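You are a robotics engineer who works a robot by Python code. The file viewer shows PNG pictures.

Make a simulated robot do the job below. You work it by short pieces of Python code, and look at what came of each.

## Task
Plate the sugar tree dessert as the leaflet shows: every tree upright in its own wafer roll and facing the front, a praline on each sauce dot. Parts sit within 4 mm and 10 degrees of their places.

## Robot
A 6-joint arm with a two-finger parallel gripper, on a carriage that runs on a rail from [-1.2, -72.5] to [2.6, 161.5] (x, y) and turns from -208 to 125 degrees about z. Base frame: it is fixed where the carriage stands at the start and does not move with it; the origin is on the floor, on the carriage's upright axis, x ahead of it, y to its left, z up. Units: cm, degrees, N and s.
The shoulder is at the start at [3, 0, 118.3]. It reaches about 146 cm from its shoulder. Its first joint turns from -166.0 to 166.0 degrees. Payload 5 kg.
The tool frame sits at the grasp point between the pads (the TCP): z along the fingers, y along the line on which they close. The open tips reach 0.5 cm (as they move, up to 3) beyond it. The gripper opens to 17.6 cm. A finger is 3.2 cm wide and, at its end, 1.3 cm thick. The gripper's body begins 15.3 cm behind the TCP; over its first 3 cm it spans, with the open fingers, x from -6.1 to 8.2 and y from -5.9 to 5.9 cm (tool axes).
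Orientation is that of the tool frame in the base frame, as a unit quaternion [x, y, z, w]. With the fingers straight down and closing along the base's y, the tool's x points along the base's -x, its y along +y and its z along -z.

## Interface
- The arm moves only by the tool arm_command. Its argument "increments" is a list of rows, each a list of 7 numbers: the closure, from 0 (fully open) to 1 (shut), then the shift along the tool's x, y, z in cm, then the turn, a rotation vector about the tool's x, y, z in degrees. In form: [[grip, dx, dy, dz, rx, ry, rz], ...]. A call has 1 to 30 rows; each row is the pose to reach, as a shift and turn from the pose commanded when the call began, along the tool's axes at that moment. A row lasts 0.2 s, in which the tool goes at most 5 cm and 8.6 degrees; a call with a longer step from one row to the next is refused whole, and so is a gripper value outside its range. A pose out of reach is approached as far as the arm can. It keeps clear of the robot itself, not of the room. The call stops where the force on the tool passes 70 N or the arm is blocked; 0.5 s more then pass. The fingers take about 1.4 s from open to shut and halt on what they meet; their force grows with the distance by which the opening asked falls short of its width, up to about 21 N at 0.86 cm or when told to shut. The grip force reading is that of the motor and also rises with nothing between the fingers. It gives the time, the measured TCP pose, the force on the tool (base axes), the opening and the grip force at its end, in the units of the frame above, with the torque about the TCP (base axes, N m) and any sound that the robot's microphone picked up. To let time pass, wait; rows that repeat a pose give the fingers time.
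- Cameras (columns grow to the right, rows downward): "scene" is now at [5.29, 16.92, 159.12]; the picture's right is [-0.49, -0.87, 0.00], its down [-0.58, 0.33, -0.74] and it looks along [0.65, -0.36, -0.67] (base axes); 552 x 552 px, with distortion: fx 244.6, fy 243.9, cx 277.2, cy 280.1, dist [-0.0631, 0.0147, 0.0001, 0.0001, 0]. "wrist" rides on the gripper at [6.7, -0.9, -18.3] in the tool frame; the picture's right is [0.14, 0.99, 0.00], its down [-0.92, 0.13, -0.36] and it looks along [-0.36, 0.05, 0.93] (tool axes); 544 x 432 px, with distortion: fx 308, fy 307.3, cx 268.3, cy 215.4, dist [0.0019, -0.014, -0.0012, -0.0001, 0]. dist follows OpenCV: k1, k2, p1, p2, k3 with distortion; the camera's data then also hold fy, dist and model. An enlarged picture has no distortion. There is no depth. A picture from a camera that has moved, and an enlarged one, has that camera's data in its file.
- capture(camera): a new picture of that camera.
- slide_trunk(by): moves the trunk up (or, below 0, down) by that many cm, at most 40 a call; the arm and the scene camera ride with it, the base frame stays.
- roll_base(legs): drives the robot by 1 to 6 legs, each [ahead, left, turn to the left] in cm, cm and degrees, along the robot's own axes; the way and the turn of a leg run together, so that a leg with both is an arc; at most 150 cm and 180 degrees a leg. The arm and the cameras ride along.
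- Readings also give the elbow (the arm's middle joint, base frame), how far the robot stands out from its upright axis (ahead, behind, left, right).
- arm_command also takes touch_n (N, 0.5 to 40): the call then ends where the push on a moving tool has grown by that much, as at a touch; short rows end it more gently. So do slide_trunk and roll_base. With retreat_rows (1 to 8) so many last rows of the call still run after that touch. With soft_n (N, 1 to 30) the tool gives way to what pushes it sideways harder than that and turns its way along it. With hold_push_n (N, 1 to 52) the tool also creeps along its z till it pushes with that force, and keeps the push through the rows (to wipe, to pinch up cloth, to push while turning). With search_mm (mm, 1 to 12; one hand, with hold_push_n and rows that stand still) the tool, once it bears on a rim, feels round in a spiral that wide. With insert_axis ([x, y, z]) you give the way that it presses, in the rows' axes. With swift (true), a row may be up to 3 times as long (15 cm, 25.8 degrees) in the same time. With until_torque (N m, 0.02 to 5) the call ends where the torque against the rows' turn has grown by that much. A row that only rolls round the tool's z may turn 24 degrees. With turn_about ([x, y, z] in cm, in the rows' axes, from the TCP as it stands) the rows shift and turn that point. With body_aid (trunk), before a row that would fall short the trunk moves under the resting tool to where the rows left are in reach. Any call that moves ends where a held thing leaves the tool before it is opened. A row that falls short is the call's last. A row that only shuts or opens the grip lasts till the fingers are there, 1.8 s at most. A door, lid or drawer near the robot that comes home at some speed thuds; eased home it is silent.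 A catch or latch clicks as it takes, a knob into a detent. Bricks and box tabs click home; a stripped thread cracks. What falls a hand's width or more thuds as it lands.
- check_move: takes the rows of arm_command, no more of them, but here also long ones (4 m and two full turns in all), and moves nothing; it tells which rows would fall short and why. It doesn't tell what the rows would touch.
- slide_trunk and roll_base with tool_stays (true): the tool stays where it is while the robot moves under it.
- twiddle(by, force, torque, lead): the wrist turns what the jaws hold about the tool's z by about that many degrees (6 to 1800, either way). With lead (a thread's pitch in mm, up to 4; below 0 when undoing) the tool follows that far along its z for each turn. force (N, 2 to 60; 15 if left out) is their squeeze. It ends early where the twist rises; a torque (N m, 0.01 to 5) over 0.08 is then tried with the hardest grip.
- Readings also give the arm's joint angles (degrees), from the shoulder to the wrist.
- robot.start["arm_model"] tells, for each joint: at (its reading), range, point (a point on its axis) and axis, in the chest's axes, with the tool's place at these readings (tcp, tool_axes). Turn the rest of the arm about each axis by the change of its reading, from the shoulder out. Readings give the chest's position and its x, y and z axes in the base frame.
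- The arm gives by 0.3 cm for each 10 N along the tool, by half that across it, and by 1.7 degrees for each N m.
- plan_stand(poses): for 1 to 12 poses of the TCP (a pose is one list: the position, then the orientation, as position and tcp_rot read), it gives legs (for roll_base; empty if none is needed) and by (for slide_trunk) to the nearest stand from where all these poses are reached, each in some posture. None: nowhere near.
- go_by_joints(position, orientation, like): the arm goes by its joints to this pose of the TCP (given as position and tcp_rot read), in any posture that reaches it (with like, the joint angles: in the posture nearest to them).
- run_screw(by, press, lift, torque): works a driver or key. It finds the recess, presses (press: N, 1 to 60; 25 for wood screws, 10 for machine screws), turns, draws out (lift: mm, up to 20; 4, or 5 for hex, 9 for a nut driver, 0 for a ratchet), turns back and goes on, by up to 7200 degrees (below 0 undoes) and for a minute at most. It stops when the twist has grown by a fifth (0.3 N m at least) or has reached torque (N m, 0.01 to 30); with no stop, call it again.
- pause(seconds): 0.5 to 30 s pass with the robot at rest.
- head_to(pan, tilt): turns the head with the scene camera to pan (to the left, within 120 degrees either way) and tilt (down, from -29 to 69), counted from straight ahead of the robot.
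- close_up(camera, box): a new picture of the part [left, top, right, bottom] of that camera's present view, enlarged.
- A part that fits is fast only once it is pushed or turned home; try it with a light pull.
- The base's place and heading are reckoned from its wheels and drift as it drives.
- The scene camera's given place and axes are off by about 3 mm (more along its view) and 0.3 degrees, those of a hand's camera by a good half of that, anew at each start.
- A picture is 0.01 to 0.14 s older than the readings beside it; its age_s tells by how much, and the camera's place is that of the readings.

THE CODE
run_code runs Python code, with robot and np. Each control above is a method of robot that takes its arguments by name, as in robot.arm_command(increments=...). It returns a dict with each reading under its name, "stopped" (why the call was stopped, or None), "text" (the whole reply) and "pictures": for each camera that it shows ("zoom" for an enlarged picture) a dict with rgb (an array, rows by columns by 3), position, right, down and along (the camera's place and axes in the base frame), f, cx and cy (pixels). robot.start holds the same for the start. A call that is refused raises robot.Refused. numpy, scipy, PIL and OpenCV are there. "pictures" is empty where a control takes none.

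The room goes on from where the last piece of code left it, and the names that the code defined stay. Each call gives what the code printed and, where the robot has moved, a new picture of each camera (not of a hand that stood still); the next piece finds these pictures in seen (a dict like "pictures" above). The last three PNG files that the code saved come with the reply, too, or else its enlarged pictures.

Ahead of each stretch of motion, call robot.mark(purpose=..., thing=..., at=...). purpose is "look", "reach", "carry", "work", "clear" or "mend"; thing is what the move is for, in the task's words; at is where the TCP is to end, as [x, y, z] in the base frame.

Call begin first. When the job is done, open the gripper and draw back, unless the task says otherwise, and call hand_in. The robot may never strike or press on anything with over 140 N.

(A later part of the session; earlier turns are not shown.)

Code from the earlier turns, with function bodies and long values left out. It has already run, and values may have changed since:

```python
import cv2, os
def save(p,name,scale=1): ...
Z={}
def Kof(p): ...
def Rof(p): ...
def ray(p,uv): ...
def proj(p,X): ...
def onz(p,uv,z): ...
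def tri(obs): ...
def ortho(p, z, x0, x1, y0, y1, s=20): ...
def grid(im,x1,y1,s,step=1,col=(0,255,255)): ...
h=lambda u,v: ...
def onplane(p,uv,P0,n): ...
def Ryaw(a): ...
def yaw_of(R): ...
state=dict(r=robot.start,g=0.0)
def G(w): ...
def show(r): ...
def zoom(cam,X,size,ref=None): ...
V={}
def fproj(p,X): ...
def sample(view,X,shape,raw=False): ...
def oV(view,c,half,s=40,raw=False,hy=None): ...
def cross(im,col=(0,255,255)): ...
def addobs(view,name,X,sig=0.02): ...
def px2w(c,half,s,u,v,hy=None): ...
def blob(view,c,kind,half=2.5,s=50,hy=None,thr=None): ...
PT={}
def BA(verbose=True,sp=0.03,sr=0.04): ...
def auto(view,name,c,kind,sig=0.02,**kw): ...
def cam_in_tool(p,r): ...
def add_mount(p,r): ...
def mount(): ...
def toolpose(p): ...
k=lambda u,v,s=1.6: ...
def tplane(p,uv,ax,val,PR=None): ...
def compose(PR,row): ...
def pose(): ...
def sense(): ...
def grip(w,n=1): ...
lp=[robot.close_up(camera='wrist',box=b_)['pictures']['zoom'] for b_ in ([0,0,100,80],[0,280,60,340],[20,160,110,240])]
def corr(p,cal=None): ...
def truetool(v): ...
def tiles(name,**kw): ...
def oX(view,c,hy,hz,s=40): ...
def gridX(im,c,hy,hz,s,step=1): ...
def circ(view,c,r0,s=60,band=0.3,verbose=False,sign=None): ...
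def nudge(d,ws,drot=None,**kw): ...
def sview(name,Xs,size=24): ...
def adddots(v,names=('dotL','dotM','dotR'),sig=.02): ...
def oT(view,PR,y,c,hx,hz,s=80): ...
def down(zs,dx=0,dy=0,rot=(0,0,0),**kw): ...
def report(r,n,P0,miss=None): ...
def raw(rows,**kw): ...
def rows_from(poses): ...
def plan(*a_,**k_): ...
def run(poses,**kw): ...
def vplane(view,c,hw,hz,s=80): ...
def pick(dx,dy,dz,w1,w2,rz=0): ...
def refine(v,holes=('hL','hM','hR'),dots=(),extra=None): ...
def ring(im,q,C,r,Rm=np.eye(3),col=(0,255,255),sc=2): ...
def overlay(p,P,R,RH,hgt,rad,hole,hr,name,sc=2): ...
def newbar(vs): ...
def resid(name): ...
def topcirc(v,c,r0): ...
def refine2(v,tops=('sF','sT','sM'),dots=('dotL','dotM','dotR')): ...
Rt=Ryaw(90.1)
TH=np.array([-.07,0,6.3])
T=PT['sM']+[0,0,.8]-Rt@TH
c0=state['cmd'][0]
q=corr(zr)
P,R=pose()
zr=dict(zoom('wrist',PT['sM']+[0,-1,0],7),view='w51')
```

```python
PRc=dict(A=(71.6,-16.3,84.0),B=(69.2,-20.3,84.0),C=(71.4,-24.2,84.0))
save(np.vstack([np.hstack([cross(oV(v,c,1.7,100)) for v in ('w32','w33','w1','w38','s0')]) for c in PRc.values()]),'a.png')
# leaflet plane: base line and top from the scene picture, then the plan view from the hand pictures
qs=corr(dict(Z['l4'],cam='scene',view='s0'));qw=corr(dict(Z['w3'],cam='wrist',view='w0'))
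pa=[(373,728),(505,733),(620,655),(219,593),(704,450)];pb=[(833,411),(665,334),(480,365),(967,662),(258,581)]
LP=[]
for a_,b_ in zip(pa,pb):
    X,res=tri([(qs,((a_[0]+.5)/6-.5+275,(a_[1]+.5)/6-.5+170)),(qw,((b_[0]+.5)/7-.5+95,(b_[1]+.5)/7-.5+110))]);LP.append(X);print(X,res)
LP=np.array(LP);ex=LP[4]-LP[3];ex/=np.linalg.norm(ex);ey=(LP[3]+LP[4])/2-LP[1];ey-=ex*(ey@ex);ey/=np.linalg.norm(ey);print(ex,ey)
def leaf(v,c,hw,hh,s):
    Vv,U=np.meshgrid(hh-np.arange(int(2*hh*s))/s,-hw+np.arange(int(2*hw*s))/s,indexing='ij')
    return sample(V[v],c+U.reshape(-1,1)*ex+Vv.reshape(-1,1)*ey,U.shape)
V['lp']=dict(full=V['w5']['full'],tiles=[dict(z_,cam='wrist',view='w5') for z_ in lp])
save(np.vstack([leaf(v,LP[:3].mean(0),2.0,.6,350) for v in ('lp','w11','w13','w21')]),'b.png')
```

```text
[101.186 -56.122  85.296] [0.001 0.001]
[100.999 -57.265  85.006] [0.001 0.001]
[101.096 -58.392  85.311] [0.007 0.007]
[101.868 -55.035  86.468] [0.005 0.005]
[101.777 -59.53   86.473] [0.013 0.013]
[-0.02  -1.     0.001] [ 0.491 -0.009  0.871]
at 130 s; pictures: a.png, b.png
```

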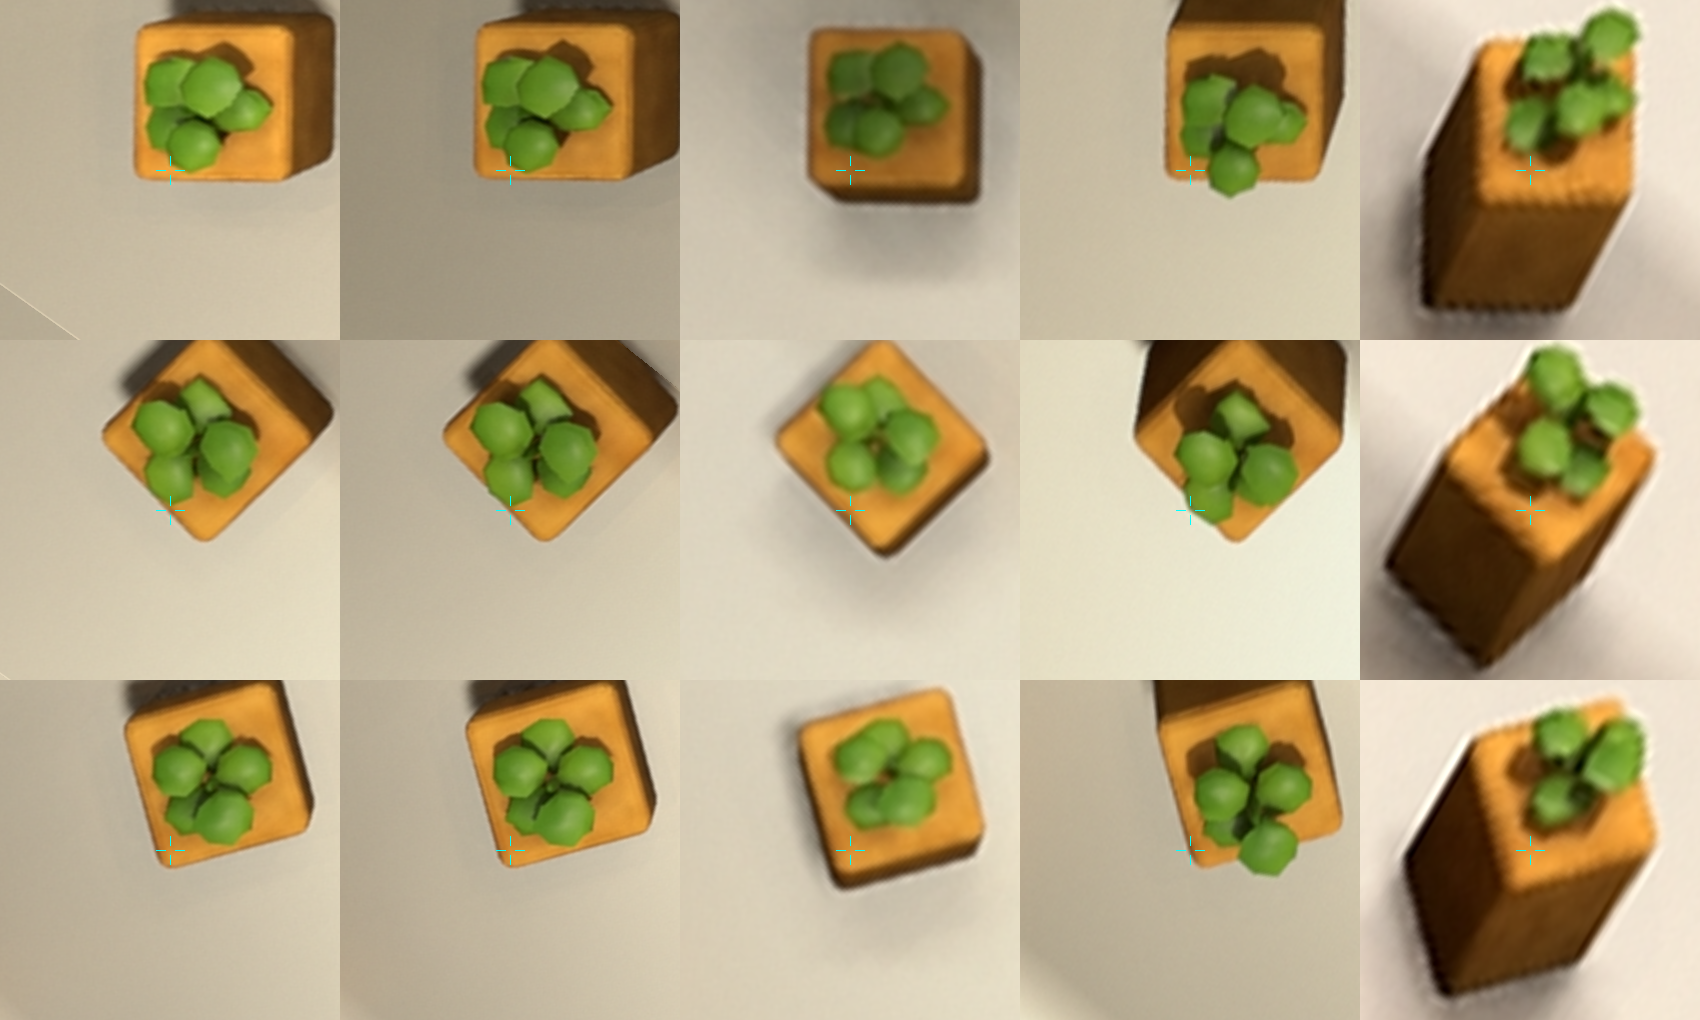

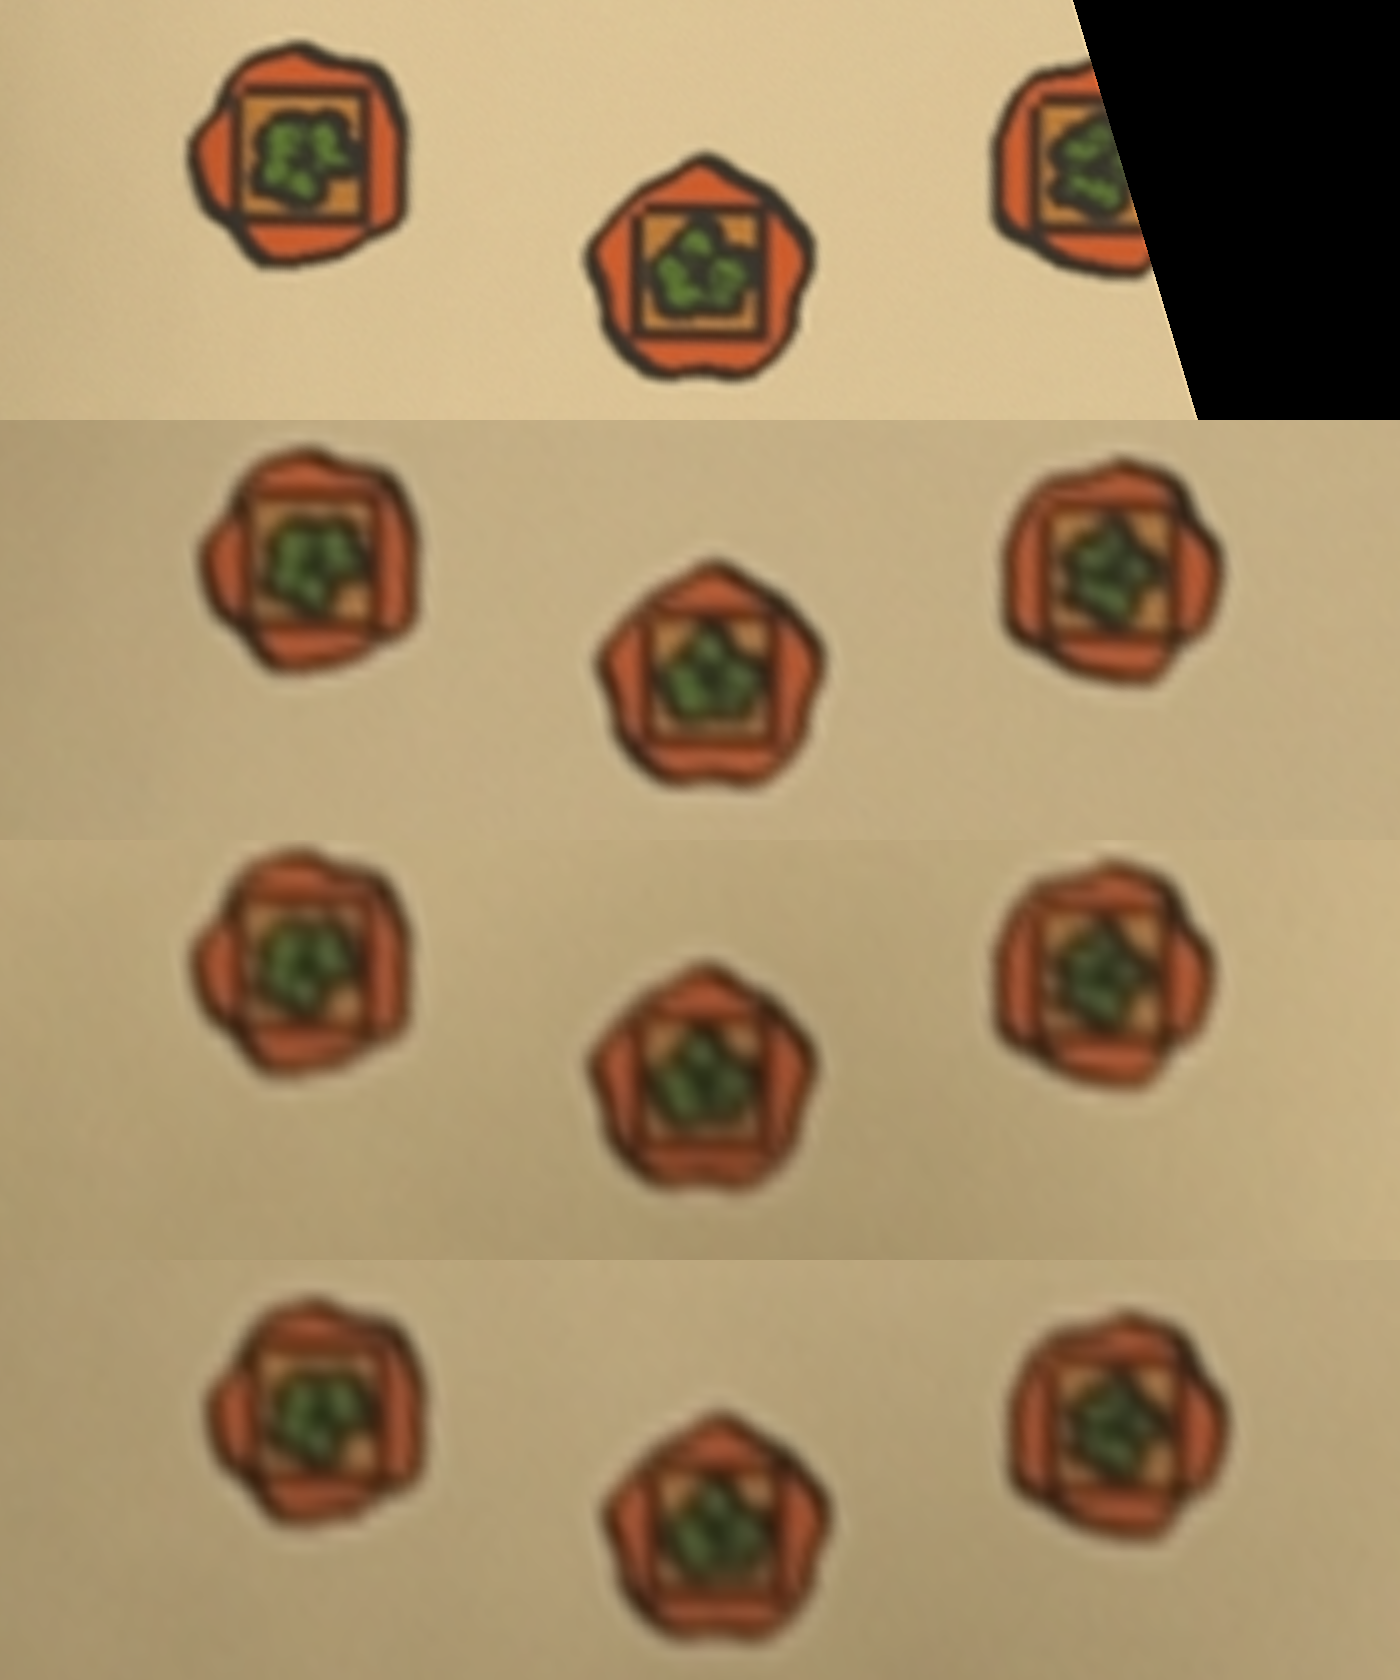

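```python
PRL=dict(A=(np.array([72.27,-16.75,84.0]),0.),B=(np.array([69.92,-20.67,84.0]),135.),C=(np.array([72.17,-24.69,84.0]),14.5))
robot.mark(purpose='clear',thing='red sugar tree',at=[79.6,-42.3,97.5])
grip(2.0);c0=state['cmd'][0]
r=run(plan([(c0[0],c0[1],97.5)],v=2.6,acc=1.0))
tiles('w52');sview('s52',[(79.4,-46,89),(75,-47.6,83)],16)
save(V['s52']['tiles'][0],'c.png',1.5)
B_=PRL['B'][0]
robot.mark(purpose='reach',thing='praline',at=[69.9,-20.7,85.85])
ps=plan([(76,-35,97),(B_[0],B_[1],91.5),(B_[0],B_[1],88.7)],yaw=135,w=2.4,rspan=(.2,.9),blend=3,acc=1.1)
print(robot.check_move(increments=rows_from(ps))['text'])
r=run(ps)
tiles('w53')
def praline(v,c,ang,s=100,show=False):
    """fit the top square (1.56) of a praline on the plane z=c[2]"""
    half=1.9;im=cv2.GaussianBlur(oV(v,c,half,s).astype(np.float32),(0,0),1.2);g=im[...,0]-im[...,2]*.9;n=g.shape[0]
    t=np.linspace(-.55,.55,14)
    def score(x):
        a_=np.radians(x[2]);sc=0;U=[];Vv=[]
        for kq in range(4):
            nx,ny=np.cos(a_+kq*np.pi/2),-np.sin(a_+kq*np.pi/2)
            for e in (-.035,.035):
                U.append(n/2+x[0]+((x[3]+e)*nx-t*ny)*s);Vv.append(n/2+x[1]+((x[3]+e)*ny+t*nx)*s)
        val=cv2.remap(g,np.array(U,np.float32),np.array(Vv,np.float32),cv2.INTER_LINEAR);d=val[0::2]-val[1::2]
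        return np.tanh(d/40).sum()
    best=max(([du,dv,ang+da,.775] for du in range(-36,37,3) for dv in range(-36,37,3) for da in (-4,0,4)),key=score)
    from scipy.optimize import minimize
    o=minimize(lambda x:-score(x),best,method='Nelder-Mead',options=dict(initial_simplex=np.array(best)+np.vstack([np.zeros(4),np.diag([2,2,2,.01])])))
    return dict(X=px2w(c,half,s,n/2+o.x[0],n/2+o.x[1]),ang=o.x[2],half=o.x[3],score=-o.fun)
P,R=pose();o=praline('w53',B_,135);print(o,(o['X']-P)@R)
for n in 'AC': print(n,praline('w53',*PRL[n]),praline('w32',*PRL[n]))
save(V['w53']['full'],'b.png',2);save(cross(oV('w53',B_,3,100)),'a.png')
```

```text
grip | at [ 79.603 -42.425  92.635] yaw 90.30 | vs cmd [-0.009 -0.144 -0.008] t 130.5 F [0.2, -0.2, 0.4] w 2.01 ff 0.1 stop None
5 rows | at [ 79.483 -42.277  97.503] yaw 90.28 z [ 0.     0.005 -1.   ] | moved [-0.12   0.148  4.868] | vs cmd [-0.129  0.003  0.003] [ 0.269 -0.018  0.183]
   t 132.0 F [0.9, -0.1, -0.7] T [-0.02, -0.01, 0.01] w 2.01 ff 0.0 stop None
every row is in reach
12 rows | at [ 69.87  -20.723  88.757] yaw 135.25 z [ 0.004  0.004 -1.   ] | moved [-9.612 21.554 -8.746] | vs cmd [-0.05  -0.053  0.057] [ 0.242 -0.234  0.248]
   t 134.8 F [0.2, -1.3, -0.2] T [0.03, 0.03, -0.01] w 2.32 ff 0.1 stop None
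{'X': array([ 69.914, -20.703,  84.   ]), 'ang': np.float64(133.72554315474036), 'half': np.float64(0.7895382728361495), 'score': np.float64(38.15981674194336)} [ 0.018 -0.017  4.757]
A {'X': array([ 72.655, -16.754,  84.   ]), 'ang': np.float64(-6.651015920263146), 'half': np.float64(0.7585315712413943), 'score': np.float64(3.452404260635376)} {'X': array([ 72.275, -16.731,  84.   ]), 'ang': np.float64(-0.7309714864498253), 'half': np.float64(0.7761940686285824), 'score': np.float64(52.1837158203125)}
C {'X': array([ 72.129, -24.71 ,  84.   ]), 'ang': np.float64(15.202455391343761), 'half': np.float64(0.7721059267412829), 'score': np.float64(49.59217834472656)} {'X': array([ 72.146, -24.67 ,  84.   ]), 'ang': np.float64(15.49477400072515), 'half': np.float64(0.7745068131459468), 'score': np.float64(53.47529602050781)}
at 135 s; pictures: scene, wrist, c.png, b.png, a.png
```

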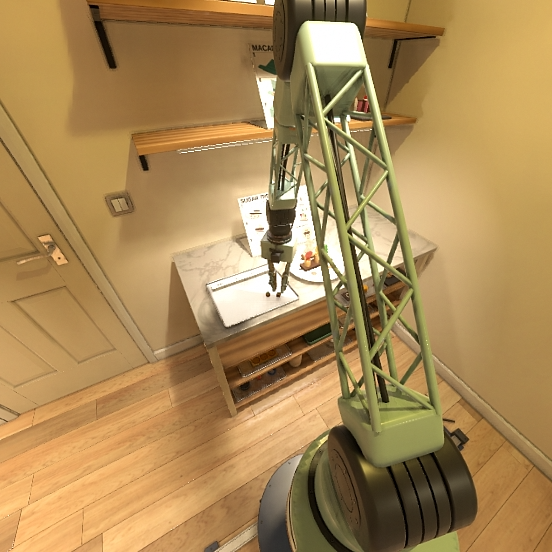

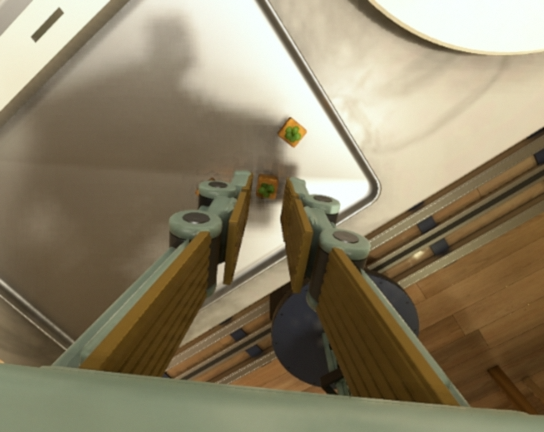

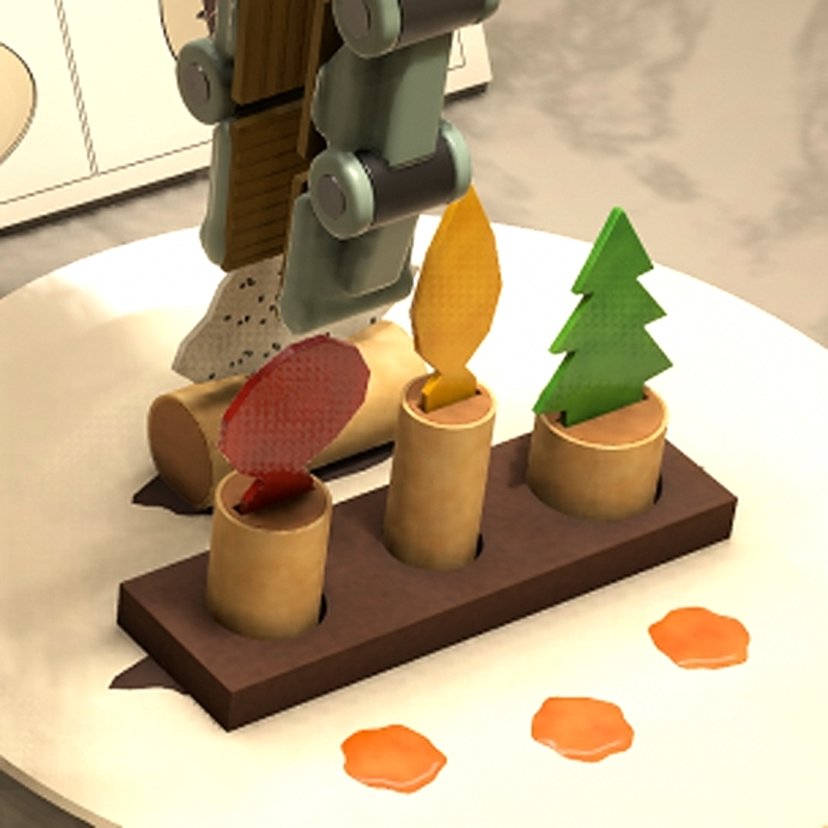

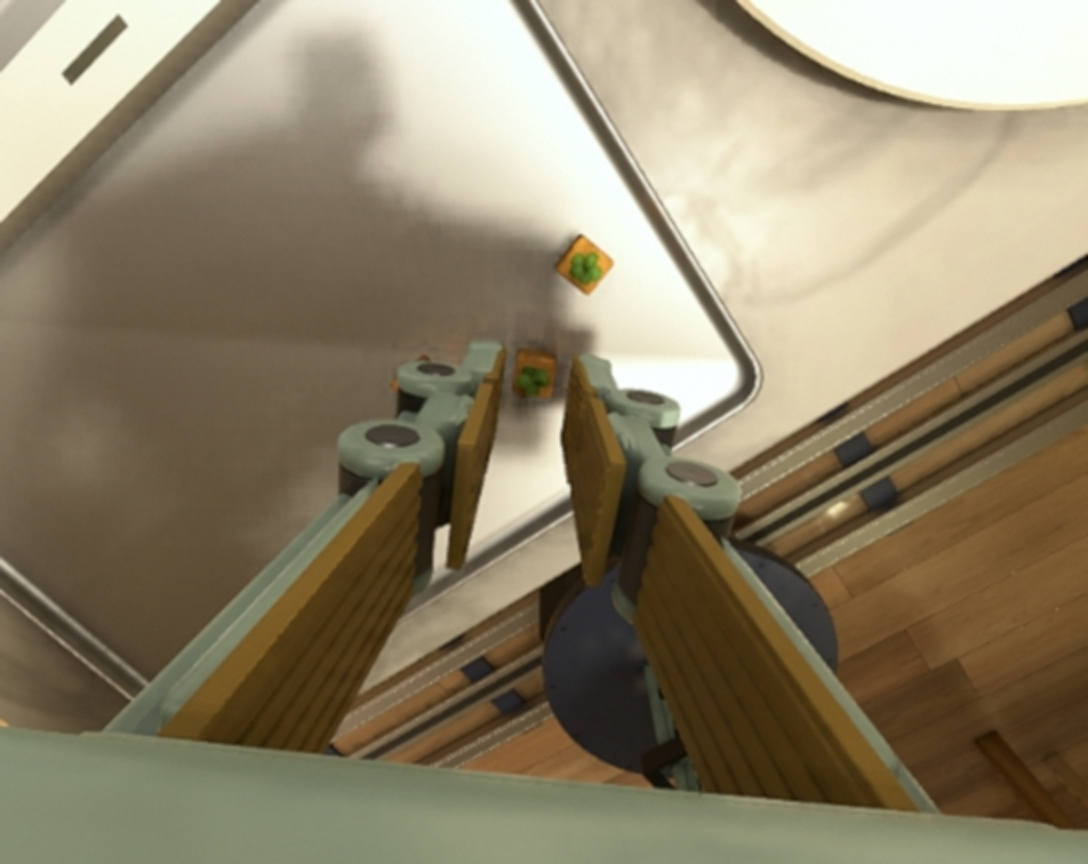

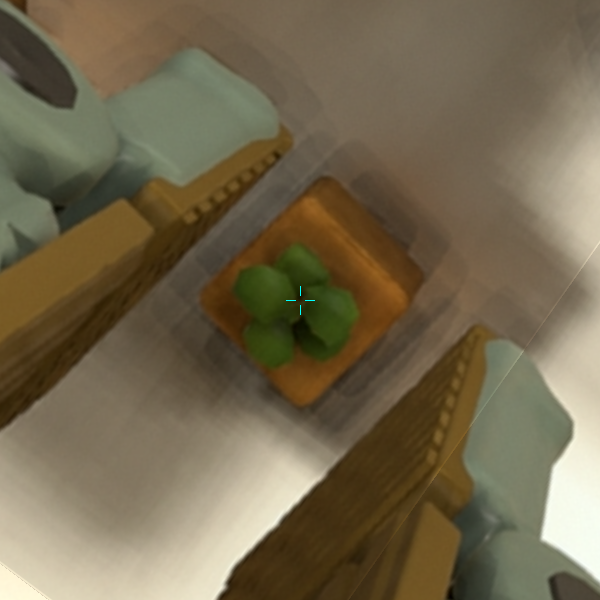

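```python
g=state['g']
r=raw([[g,0,.06*min(1,2*f),2.85*f,0,0,.8*f] for f in (.2,.55,.85,1)]+[[G(1.0),0,.06,2.85,0,0,.8]])
tiles('w54');P,R=pose();o=praline('w54',B_,134.5);print(o,(o['X']-P)@R,yaw_of(R))
print('C',praline('w54',*PRL['C']))
sview('s54',[(70.5,-20.5,84)],14);save(V['s54']['tiles'][0],'c.png',1.5);save(cross(oV('w54',B_,3,100)),'a.png')
```

```text
5 rows | at [ 69.883 -20.775  86.01 ] yaw 134.09 z [ 0.     0.007 -1.   ] | moved [ 0.013 -0.052 -2.747] | vs cmd [ 0.006 -0.062  0.16 ] [ 0.429 -0.017 -0.107]
   t 136.6 F [-0.2, 0.0, -0.1] T [0.02, -0.01, 0.01] w 1.59 ff 13.2 stop None
{'X': array([ 69.858, -20.73 ,  84.   ]), 'ang': np.float64(133.39456891136734), 'half': np.float64(0.7938954235767497), 'score': np.float64(16.935379028320312)} [-0.04  -0.002  2.011] 134.09392274118116
C {'X': array([ 72.183, -24.639,  84.   ]), 'ang': np.float64(14.94612319292785), 'half': np.float64(0.7780103620635566), 'score': np.float64(44.679771423339844)}
at 137 s; pictures: scene, wrist, c.png, a.png
```

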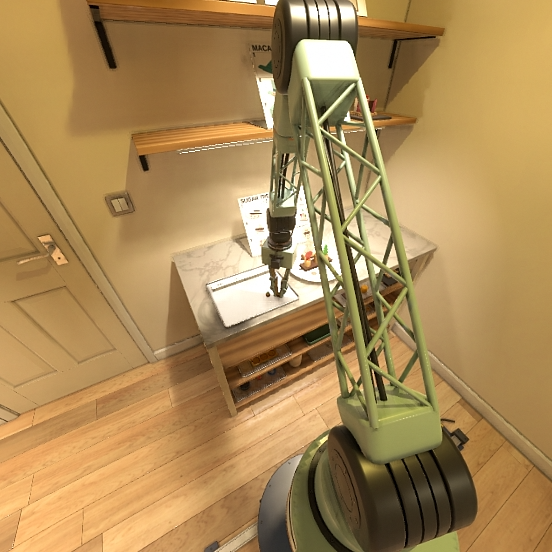

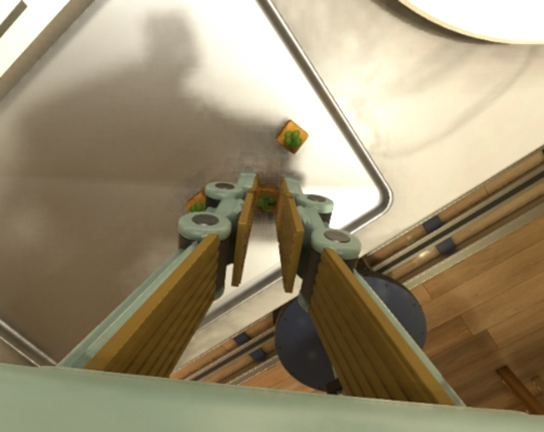

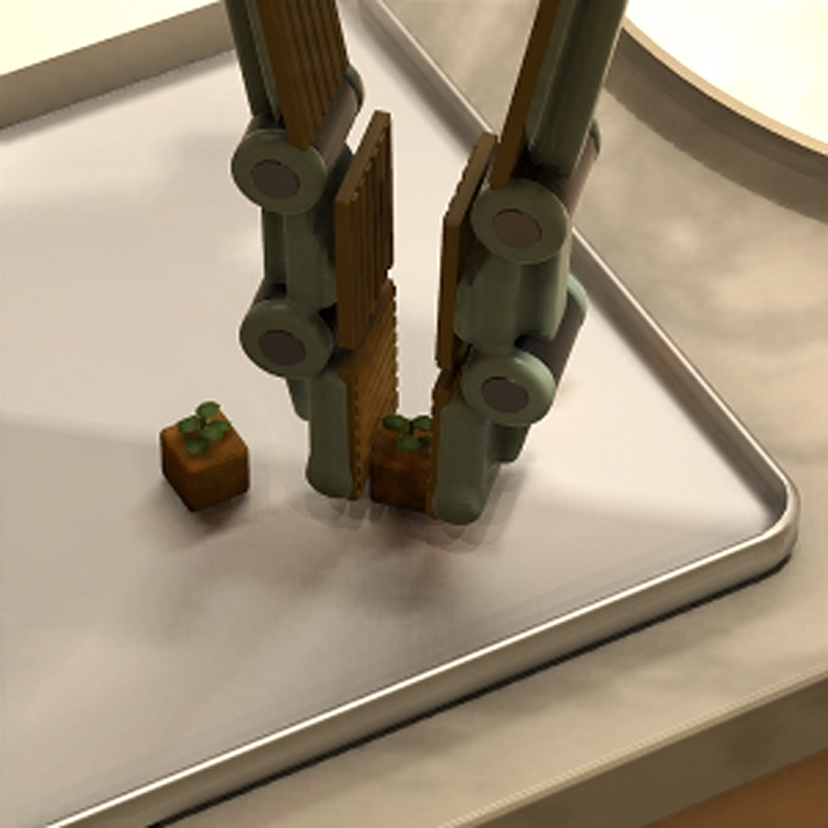

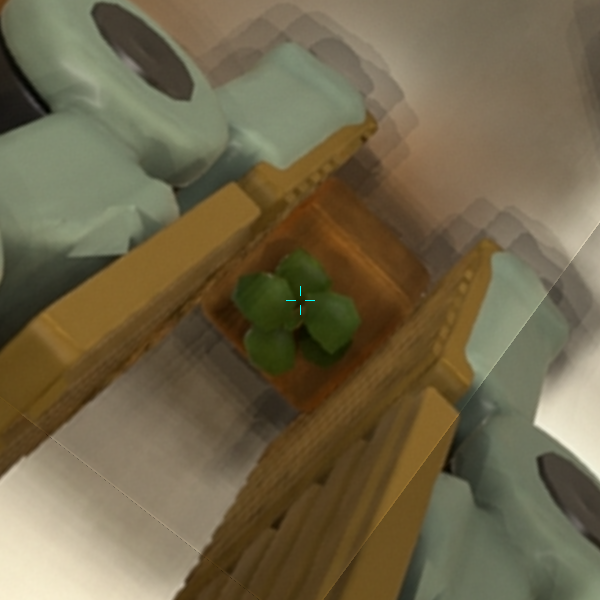

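```python
PH=np.array([-.03,0,1.96]);Rt=Ryaw(0);print(PT['dotL'],PT['dotM'],PT['dotR'])
def ptarget(n): return np.array([PT[n][0],PT[n][1],83.11+1.57])-Rt@PH
T=ptarget('dotM');print(T)
robot.mark(purpose='carry',thing='praline',at=list(map(float,T)))
c0=state['cmd'][0]
r=run(plan([(c0[0],c0[1],90.3),(71,-38,90.8),(T[0],T[1],90),T+[0,0,1.3]],Rend=Rt,rspan=(.06,.93),blend=2.4,v=3.2,acc=1.0))
tiles('w55');sview('s55',[(74,-47.6,84)],16)
adddots('w55');adddots('s55',sig=.025)
save(V['w55']['full'],'b.png',2);save(V['s55']['tiles'][0],'c.png',1.5)
BA(False,sp=0.06,sr=0.06);P,R=truetool('w55');print(P,yaw_of(R),'dot in tool',(PT['dotM']-P)@R)
o=praline('w55',P+R@PH,0);print(o,(o['X']-P)@R)
save(np.hstack([cross(oV('w55',P+R@PH,2.5,100)),cross(oV('w55',PT['dotM'],2.5,100))]),'a.png')
```

```text
[ 73.992 -42.511  83.121] [ 72.575 -47.513  83.125] [ 73.966 -52.513  83.133]
[ 72.545 -47.513  86.64 ]
23 rows | at [ 72.626 -47.568  88.05 ] yaw 0.12 z [ 0.006 -0.001 -1.   ] | moved [  2.743 -26.793   2.039] | vs cmd [ 0.081 -0.055  0.11 ] [-0.069 -0.358  0.121]
   t 141.8 F [0.4, -0.8, -0.7] T [0.02, -0.01, 0.01] w 1.59 ff 12.7 stop None
skip w55 dotL 1.7712
skip w55 dotM 0.16
skip w55 dotR 3.404
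skip s55 dotL 5.6772
skip s55 dotM 6.0608
skip s55 dotR 2.8164
[ 72.626 -47.568  88.05 ] 0.12090314094660023 dot in tool [0.081 0.061 4.924]
{'X': array([ 72.658, -47.57 ,  86.09 ]), 'ang': np.float64(-0.008532143597540422), 'half': np.float64(0.7850548314572442), 'score': np.float64(15.265623092651367)} [-0.02  0.    1.96]
at 142 s; pictures: scene, wrist, b.png, c.png, a.png
```

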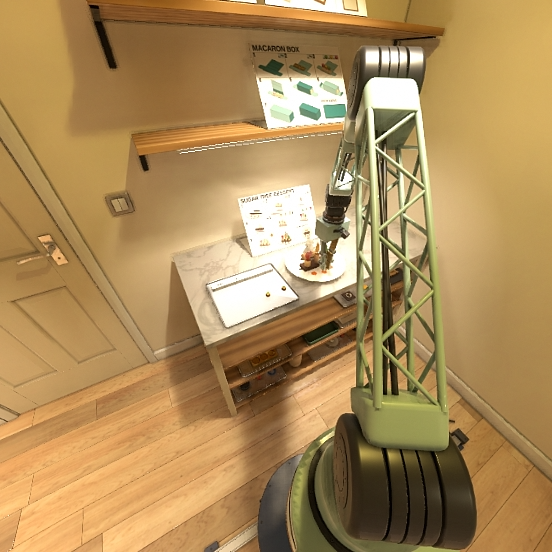

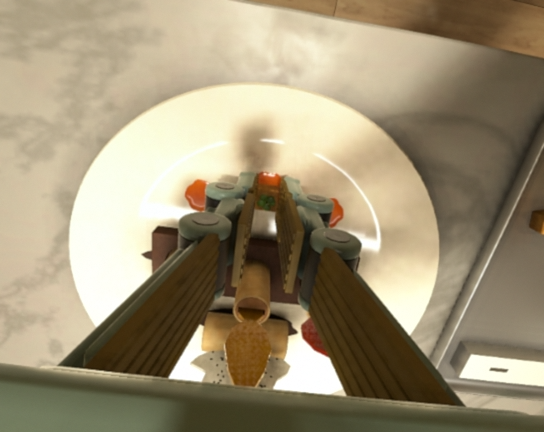

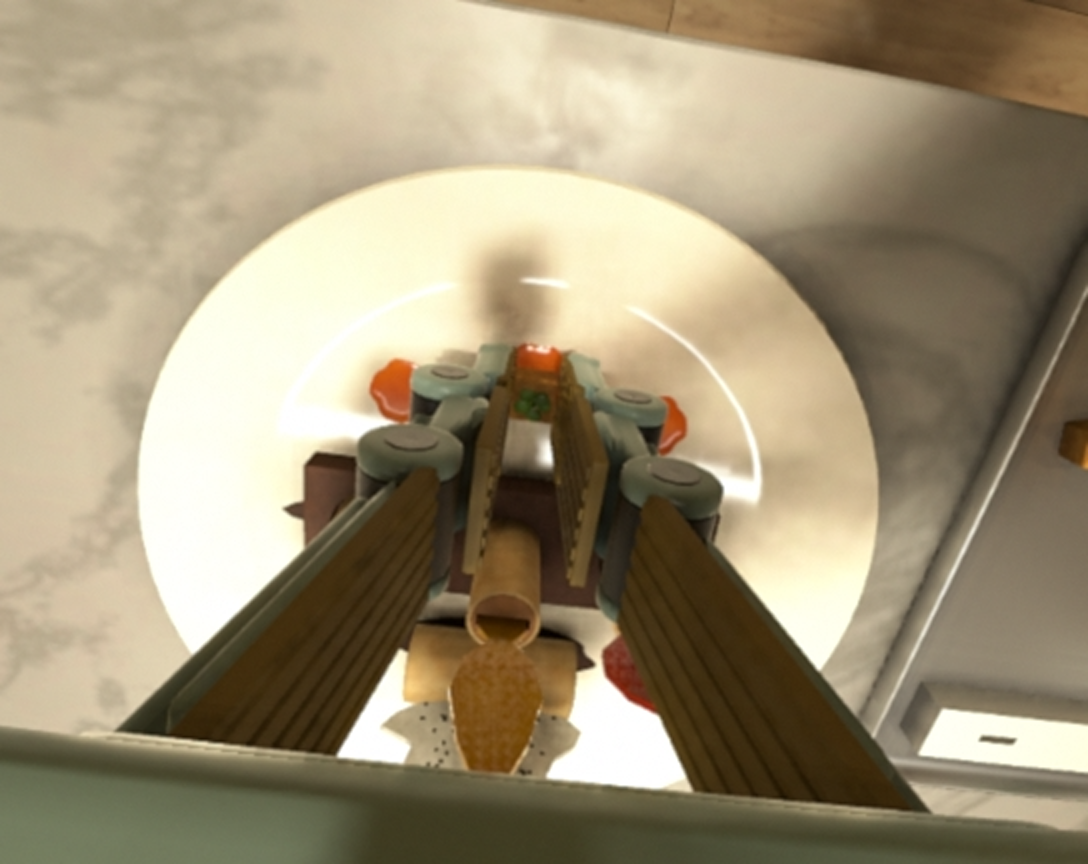

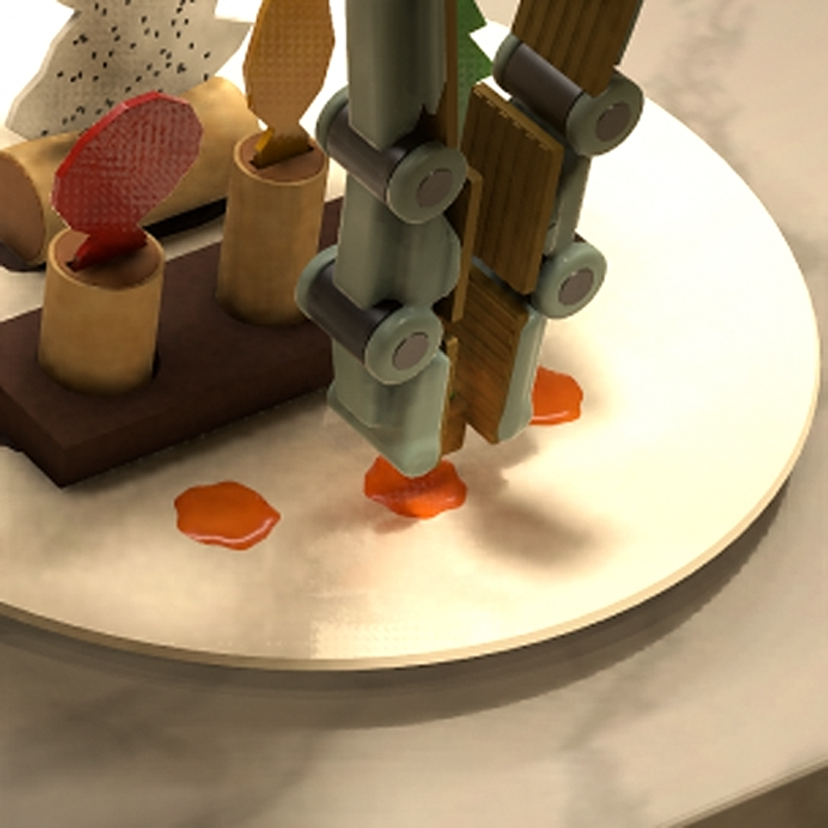

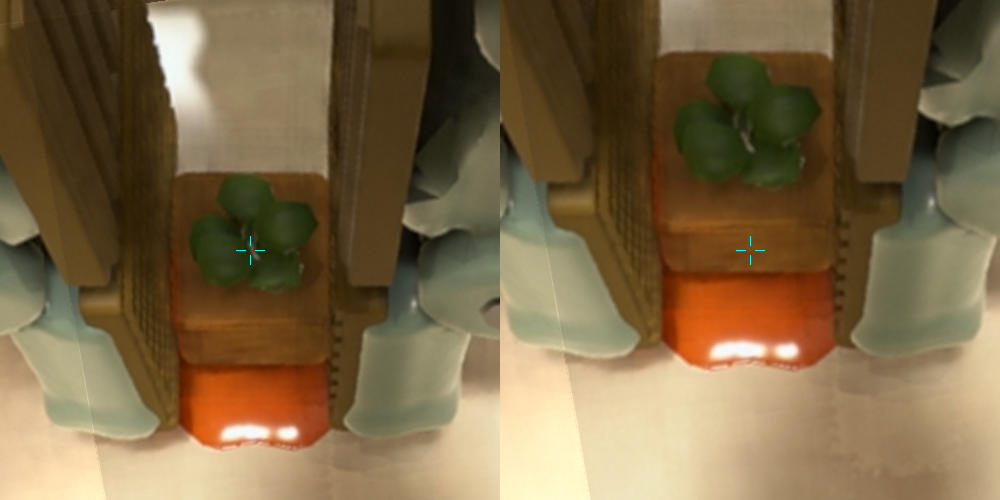

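```python
r=down([.3,.7,1.05,1.25,1.38,1.46],touch_n=2.5)
tiles('w56');P,R=pose();o=praline('w56',P+R@PH,0);print(o,(o['X']-P)@R,'dot',(PT['dotM']-P)@R)
```

```text
6 rows | at [ 72.41  -47.551  86.582] yaw 0.28 z [ 0.005  0.001 -1.   ] | moved [-0.215  0.017 -1.468] | vs cmd [-0.135 -0.038 -0.   ] [ 0.05  -0.282  0.283]
   t 143.6 F [1.1, -0.4, -0.1] T [-0.02, 0.06, 0.01] w 1.59 ff 13.3 stop stopped in row 6: the force on the tool changed by as much as was asked; the commanded pose now lies on the row's line, as far along as the tool got
{'X': array([ 72.445, -47.555,  84.622]), 'ang': np.float64(-0.012213994721193847), 'half': np.float64(0.7910049765784474), 'score': np.float64(18.28587532043457)} [-0.025 -0.006  1.96 ] dot [-0.148  0.034  3.458]
at 144 s; pictures: scene, wrist, 1369_zoom.png, 1370_zoom.png, 1371_zoom.png
```

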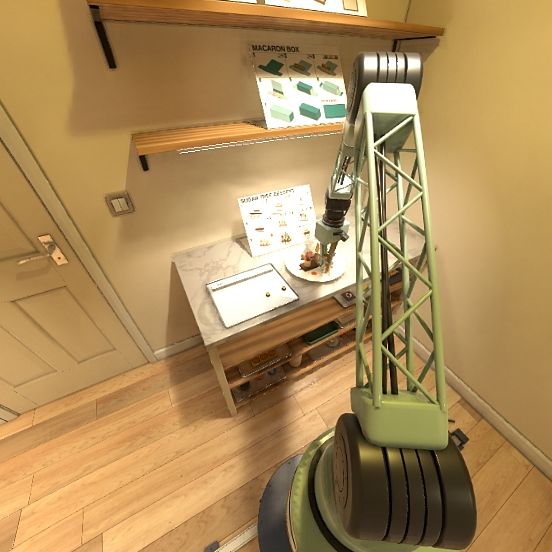

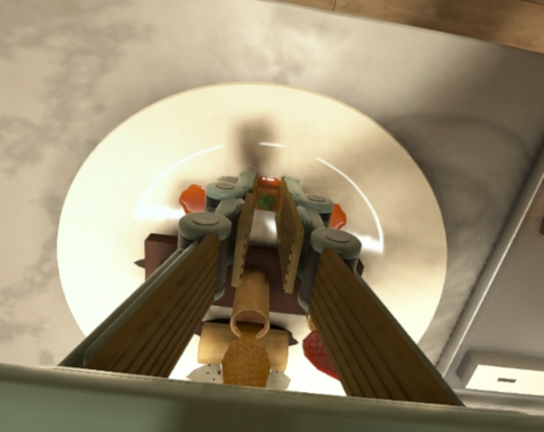

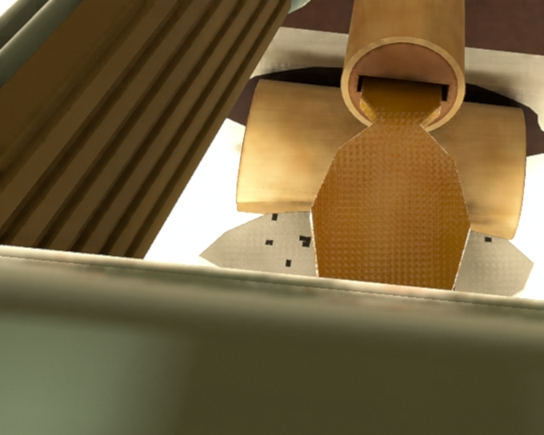

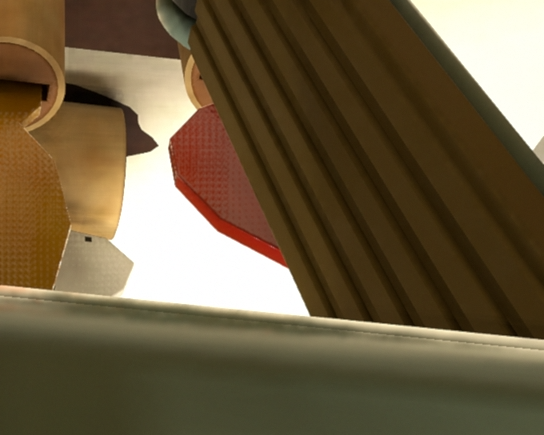

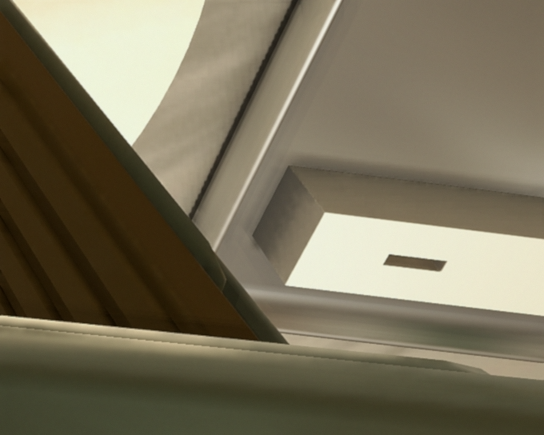

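```python
robot.mark(purpose='clear',thing='praline',at=[72.5,-47.5,89.8])
grip(2.4);c0=state['cmd'][0]
r=run(plan([(c0[0],c0[1],89.8)],v=2.2,acc=.9))
tiles('w57');sview('s57',[(74,-47.6,84)],16)
print(praline('w57',np.array([72.5,-47.5,84.66]),0))
save(np.hstack([cross(oV('w57',(72.575,-47.513,z_),2.5,100)) for z_ in (84.66,83.125)]),'a.png');save(V['s57']['tiles'][0],'c.png',1.5)
C_=np.array([72.16,-24.67,84.0])
robot.mark(purpose='reach',thing='praline',at=[72.16,-24.67,85.85])
r=run(plan([(72.2,-36,90.8),(C_[0],C_[1],90.3),(C_[0],C_[1],88.6)],yaw=15.2,w=2.8,rspan=(.3,.9),blend=2.5,acc=1.1))
tiles('w58');P,R=pose();o=praline('w58',C_,15.2);print(o,(o['X']-P)@R)
save(V['w58']['full'],'b.png',1.5)
```

```text
grip | at [ 72.416 -47.553  86.584] yaw 0.28 | vs cmd [-0.129 -0.04   0.002] t 144.2 F [-0.8, 0.1, 0.4] w 2.3 ff 0.0 stop None
4 rows | at [ 72.576 -47.505  89.877] yaw 0.24 z [ 0.006 -0.    -1.   ] | moved [0.161 0.048 3.293] | vs cmd [0.031 0.008 0.077] [-0.008 -0.336  0.235]
   t 145.4 F [0.8, -1.0, 0.3] T [0.05, -0.01, 0.03] w 2.3 ff 0.0 stop None
{'X': array([ 72.631, -47.426,  84.66 ]), 'ang': np.float64(2.563021429687949), 'half': np.float64(0.760890459018434), 'score': np.float64(21.532726287841797)}
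10 rows | at [ 72.263 -24.71   88.639] yaw 15.27 z [-0.002 -0.003 -1.   ] | moved [-0.313 22.795 -1.238] | vs cmd [ 0.103 -0.04   0.039] [-0.176  0.109  0.07 ]
   t 147.8 F [-0.5, 0.9, 0.5] T [0.0, -0.03, 0.02] w 2.73 ff 0.1 stop None
{'X': array([ 71.99 , -24.713,  84.   ]), 'ang': np.float64(15.423903070330084), 'half': np.float64(0.7708020397494104), 'score': np.float64(46.75440216064453)} [0.251 0.08  4.64 ]
at 148 s; pictures: scene, wrist, a.png, c.png, b.png
```

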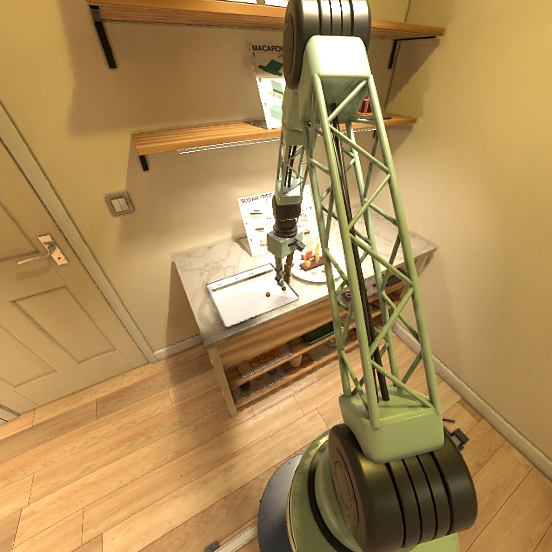

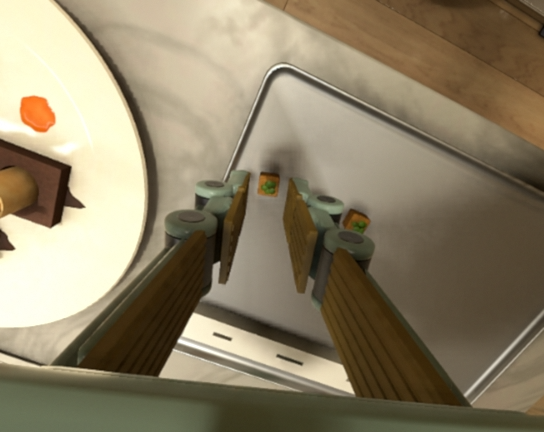

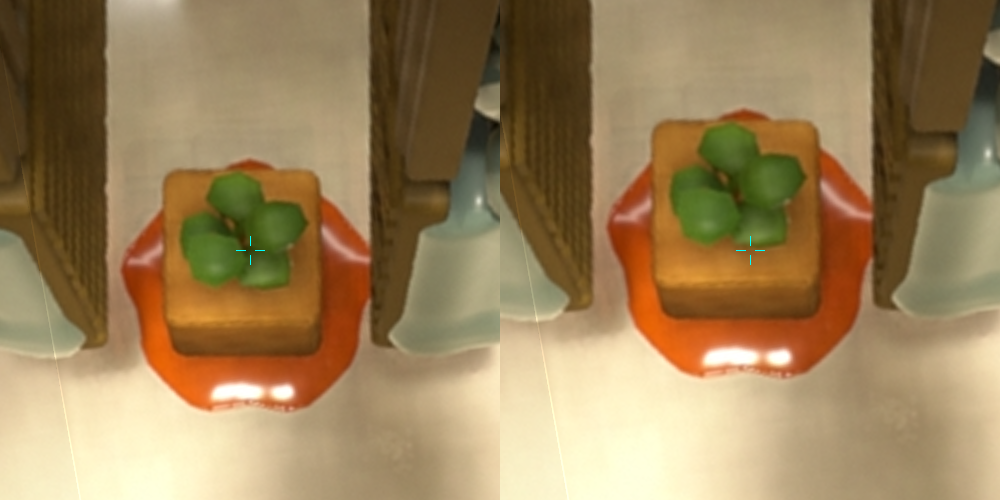

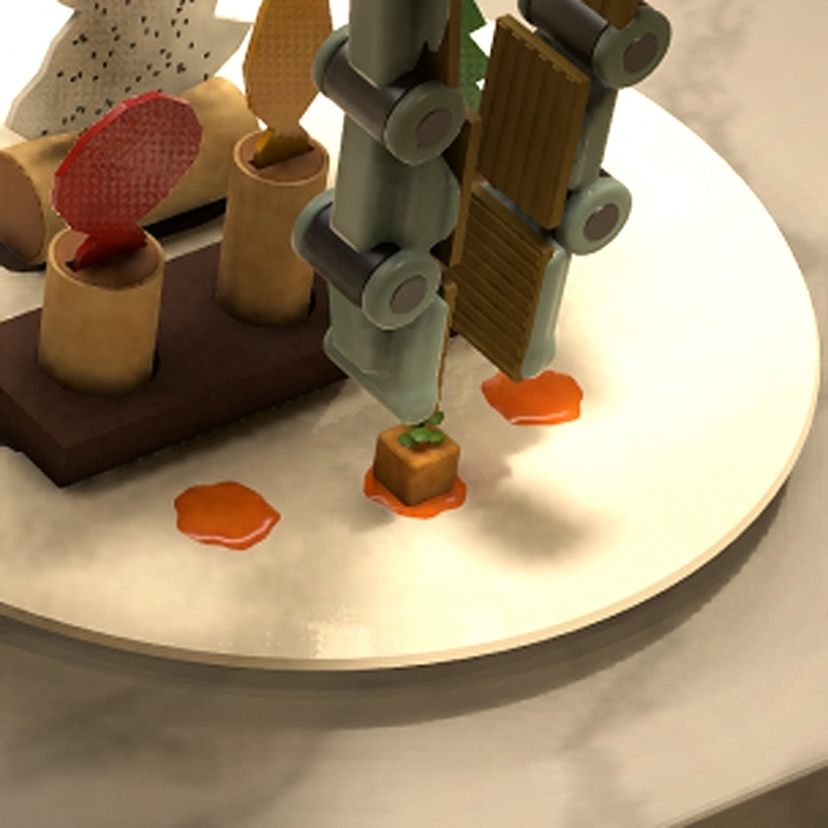

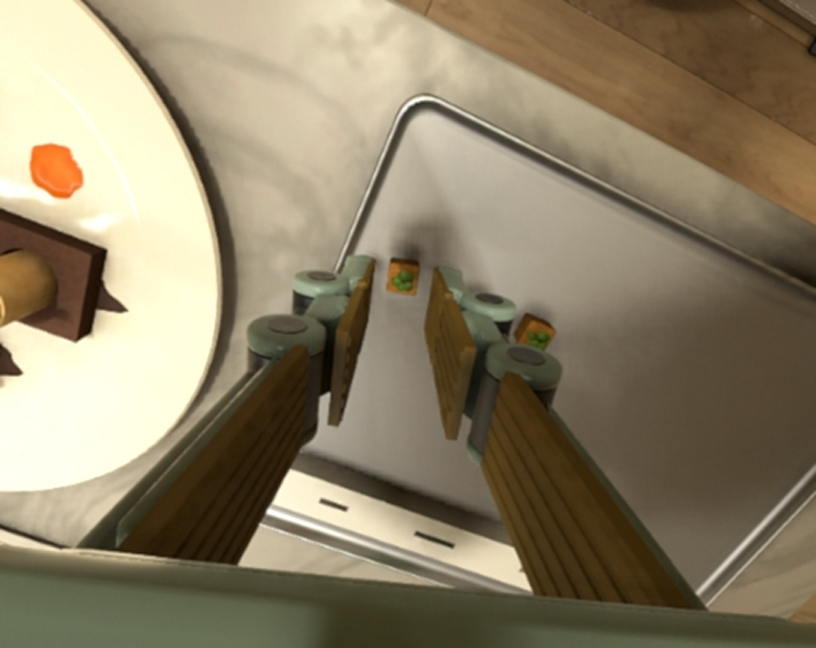

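```python
save(np.vstack([np.hstack([grid(oV(v,(72.2,-26.3,z_),2.5,80,hy=3.3),74.7,-23,80) for v in ('w53','w43','s0')]) for z_ in (82.42,83.2)]),'a.png')
```

```text
at 148 s; pictures: a.png
```

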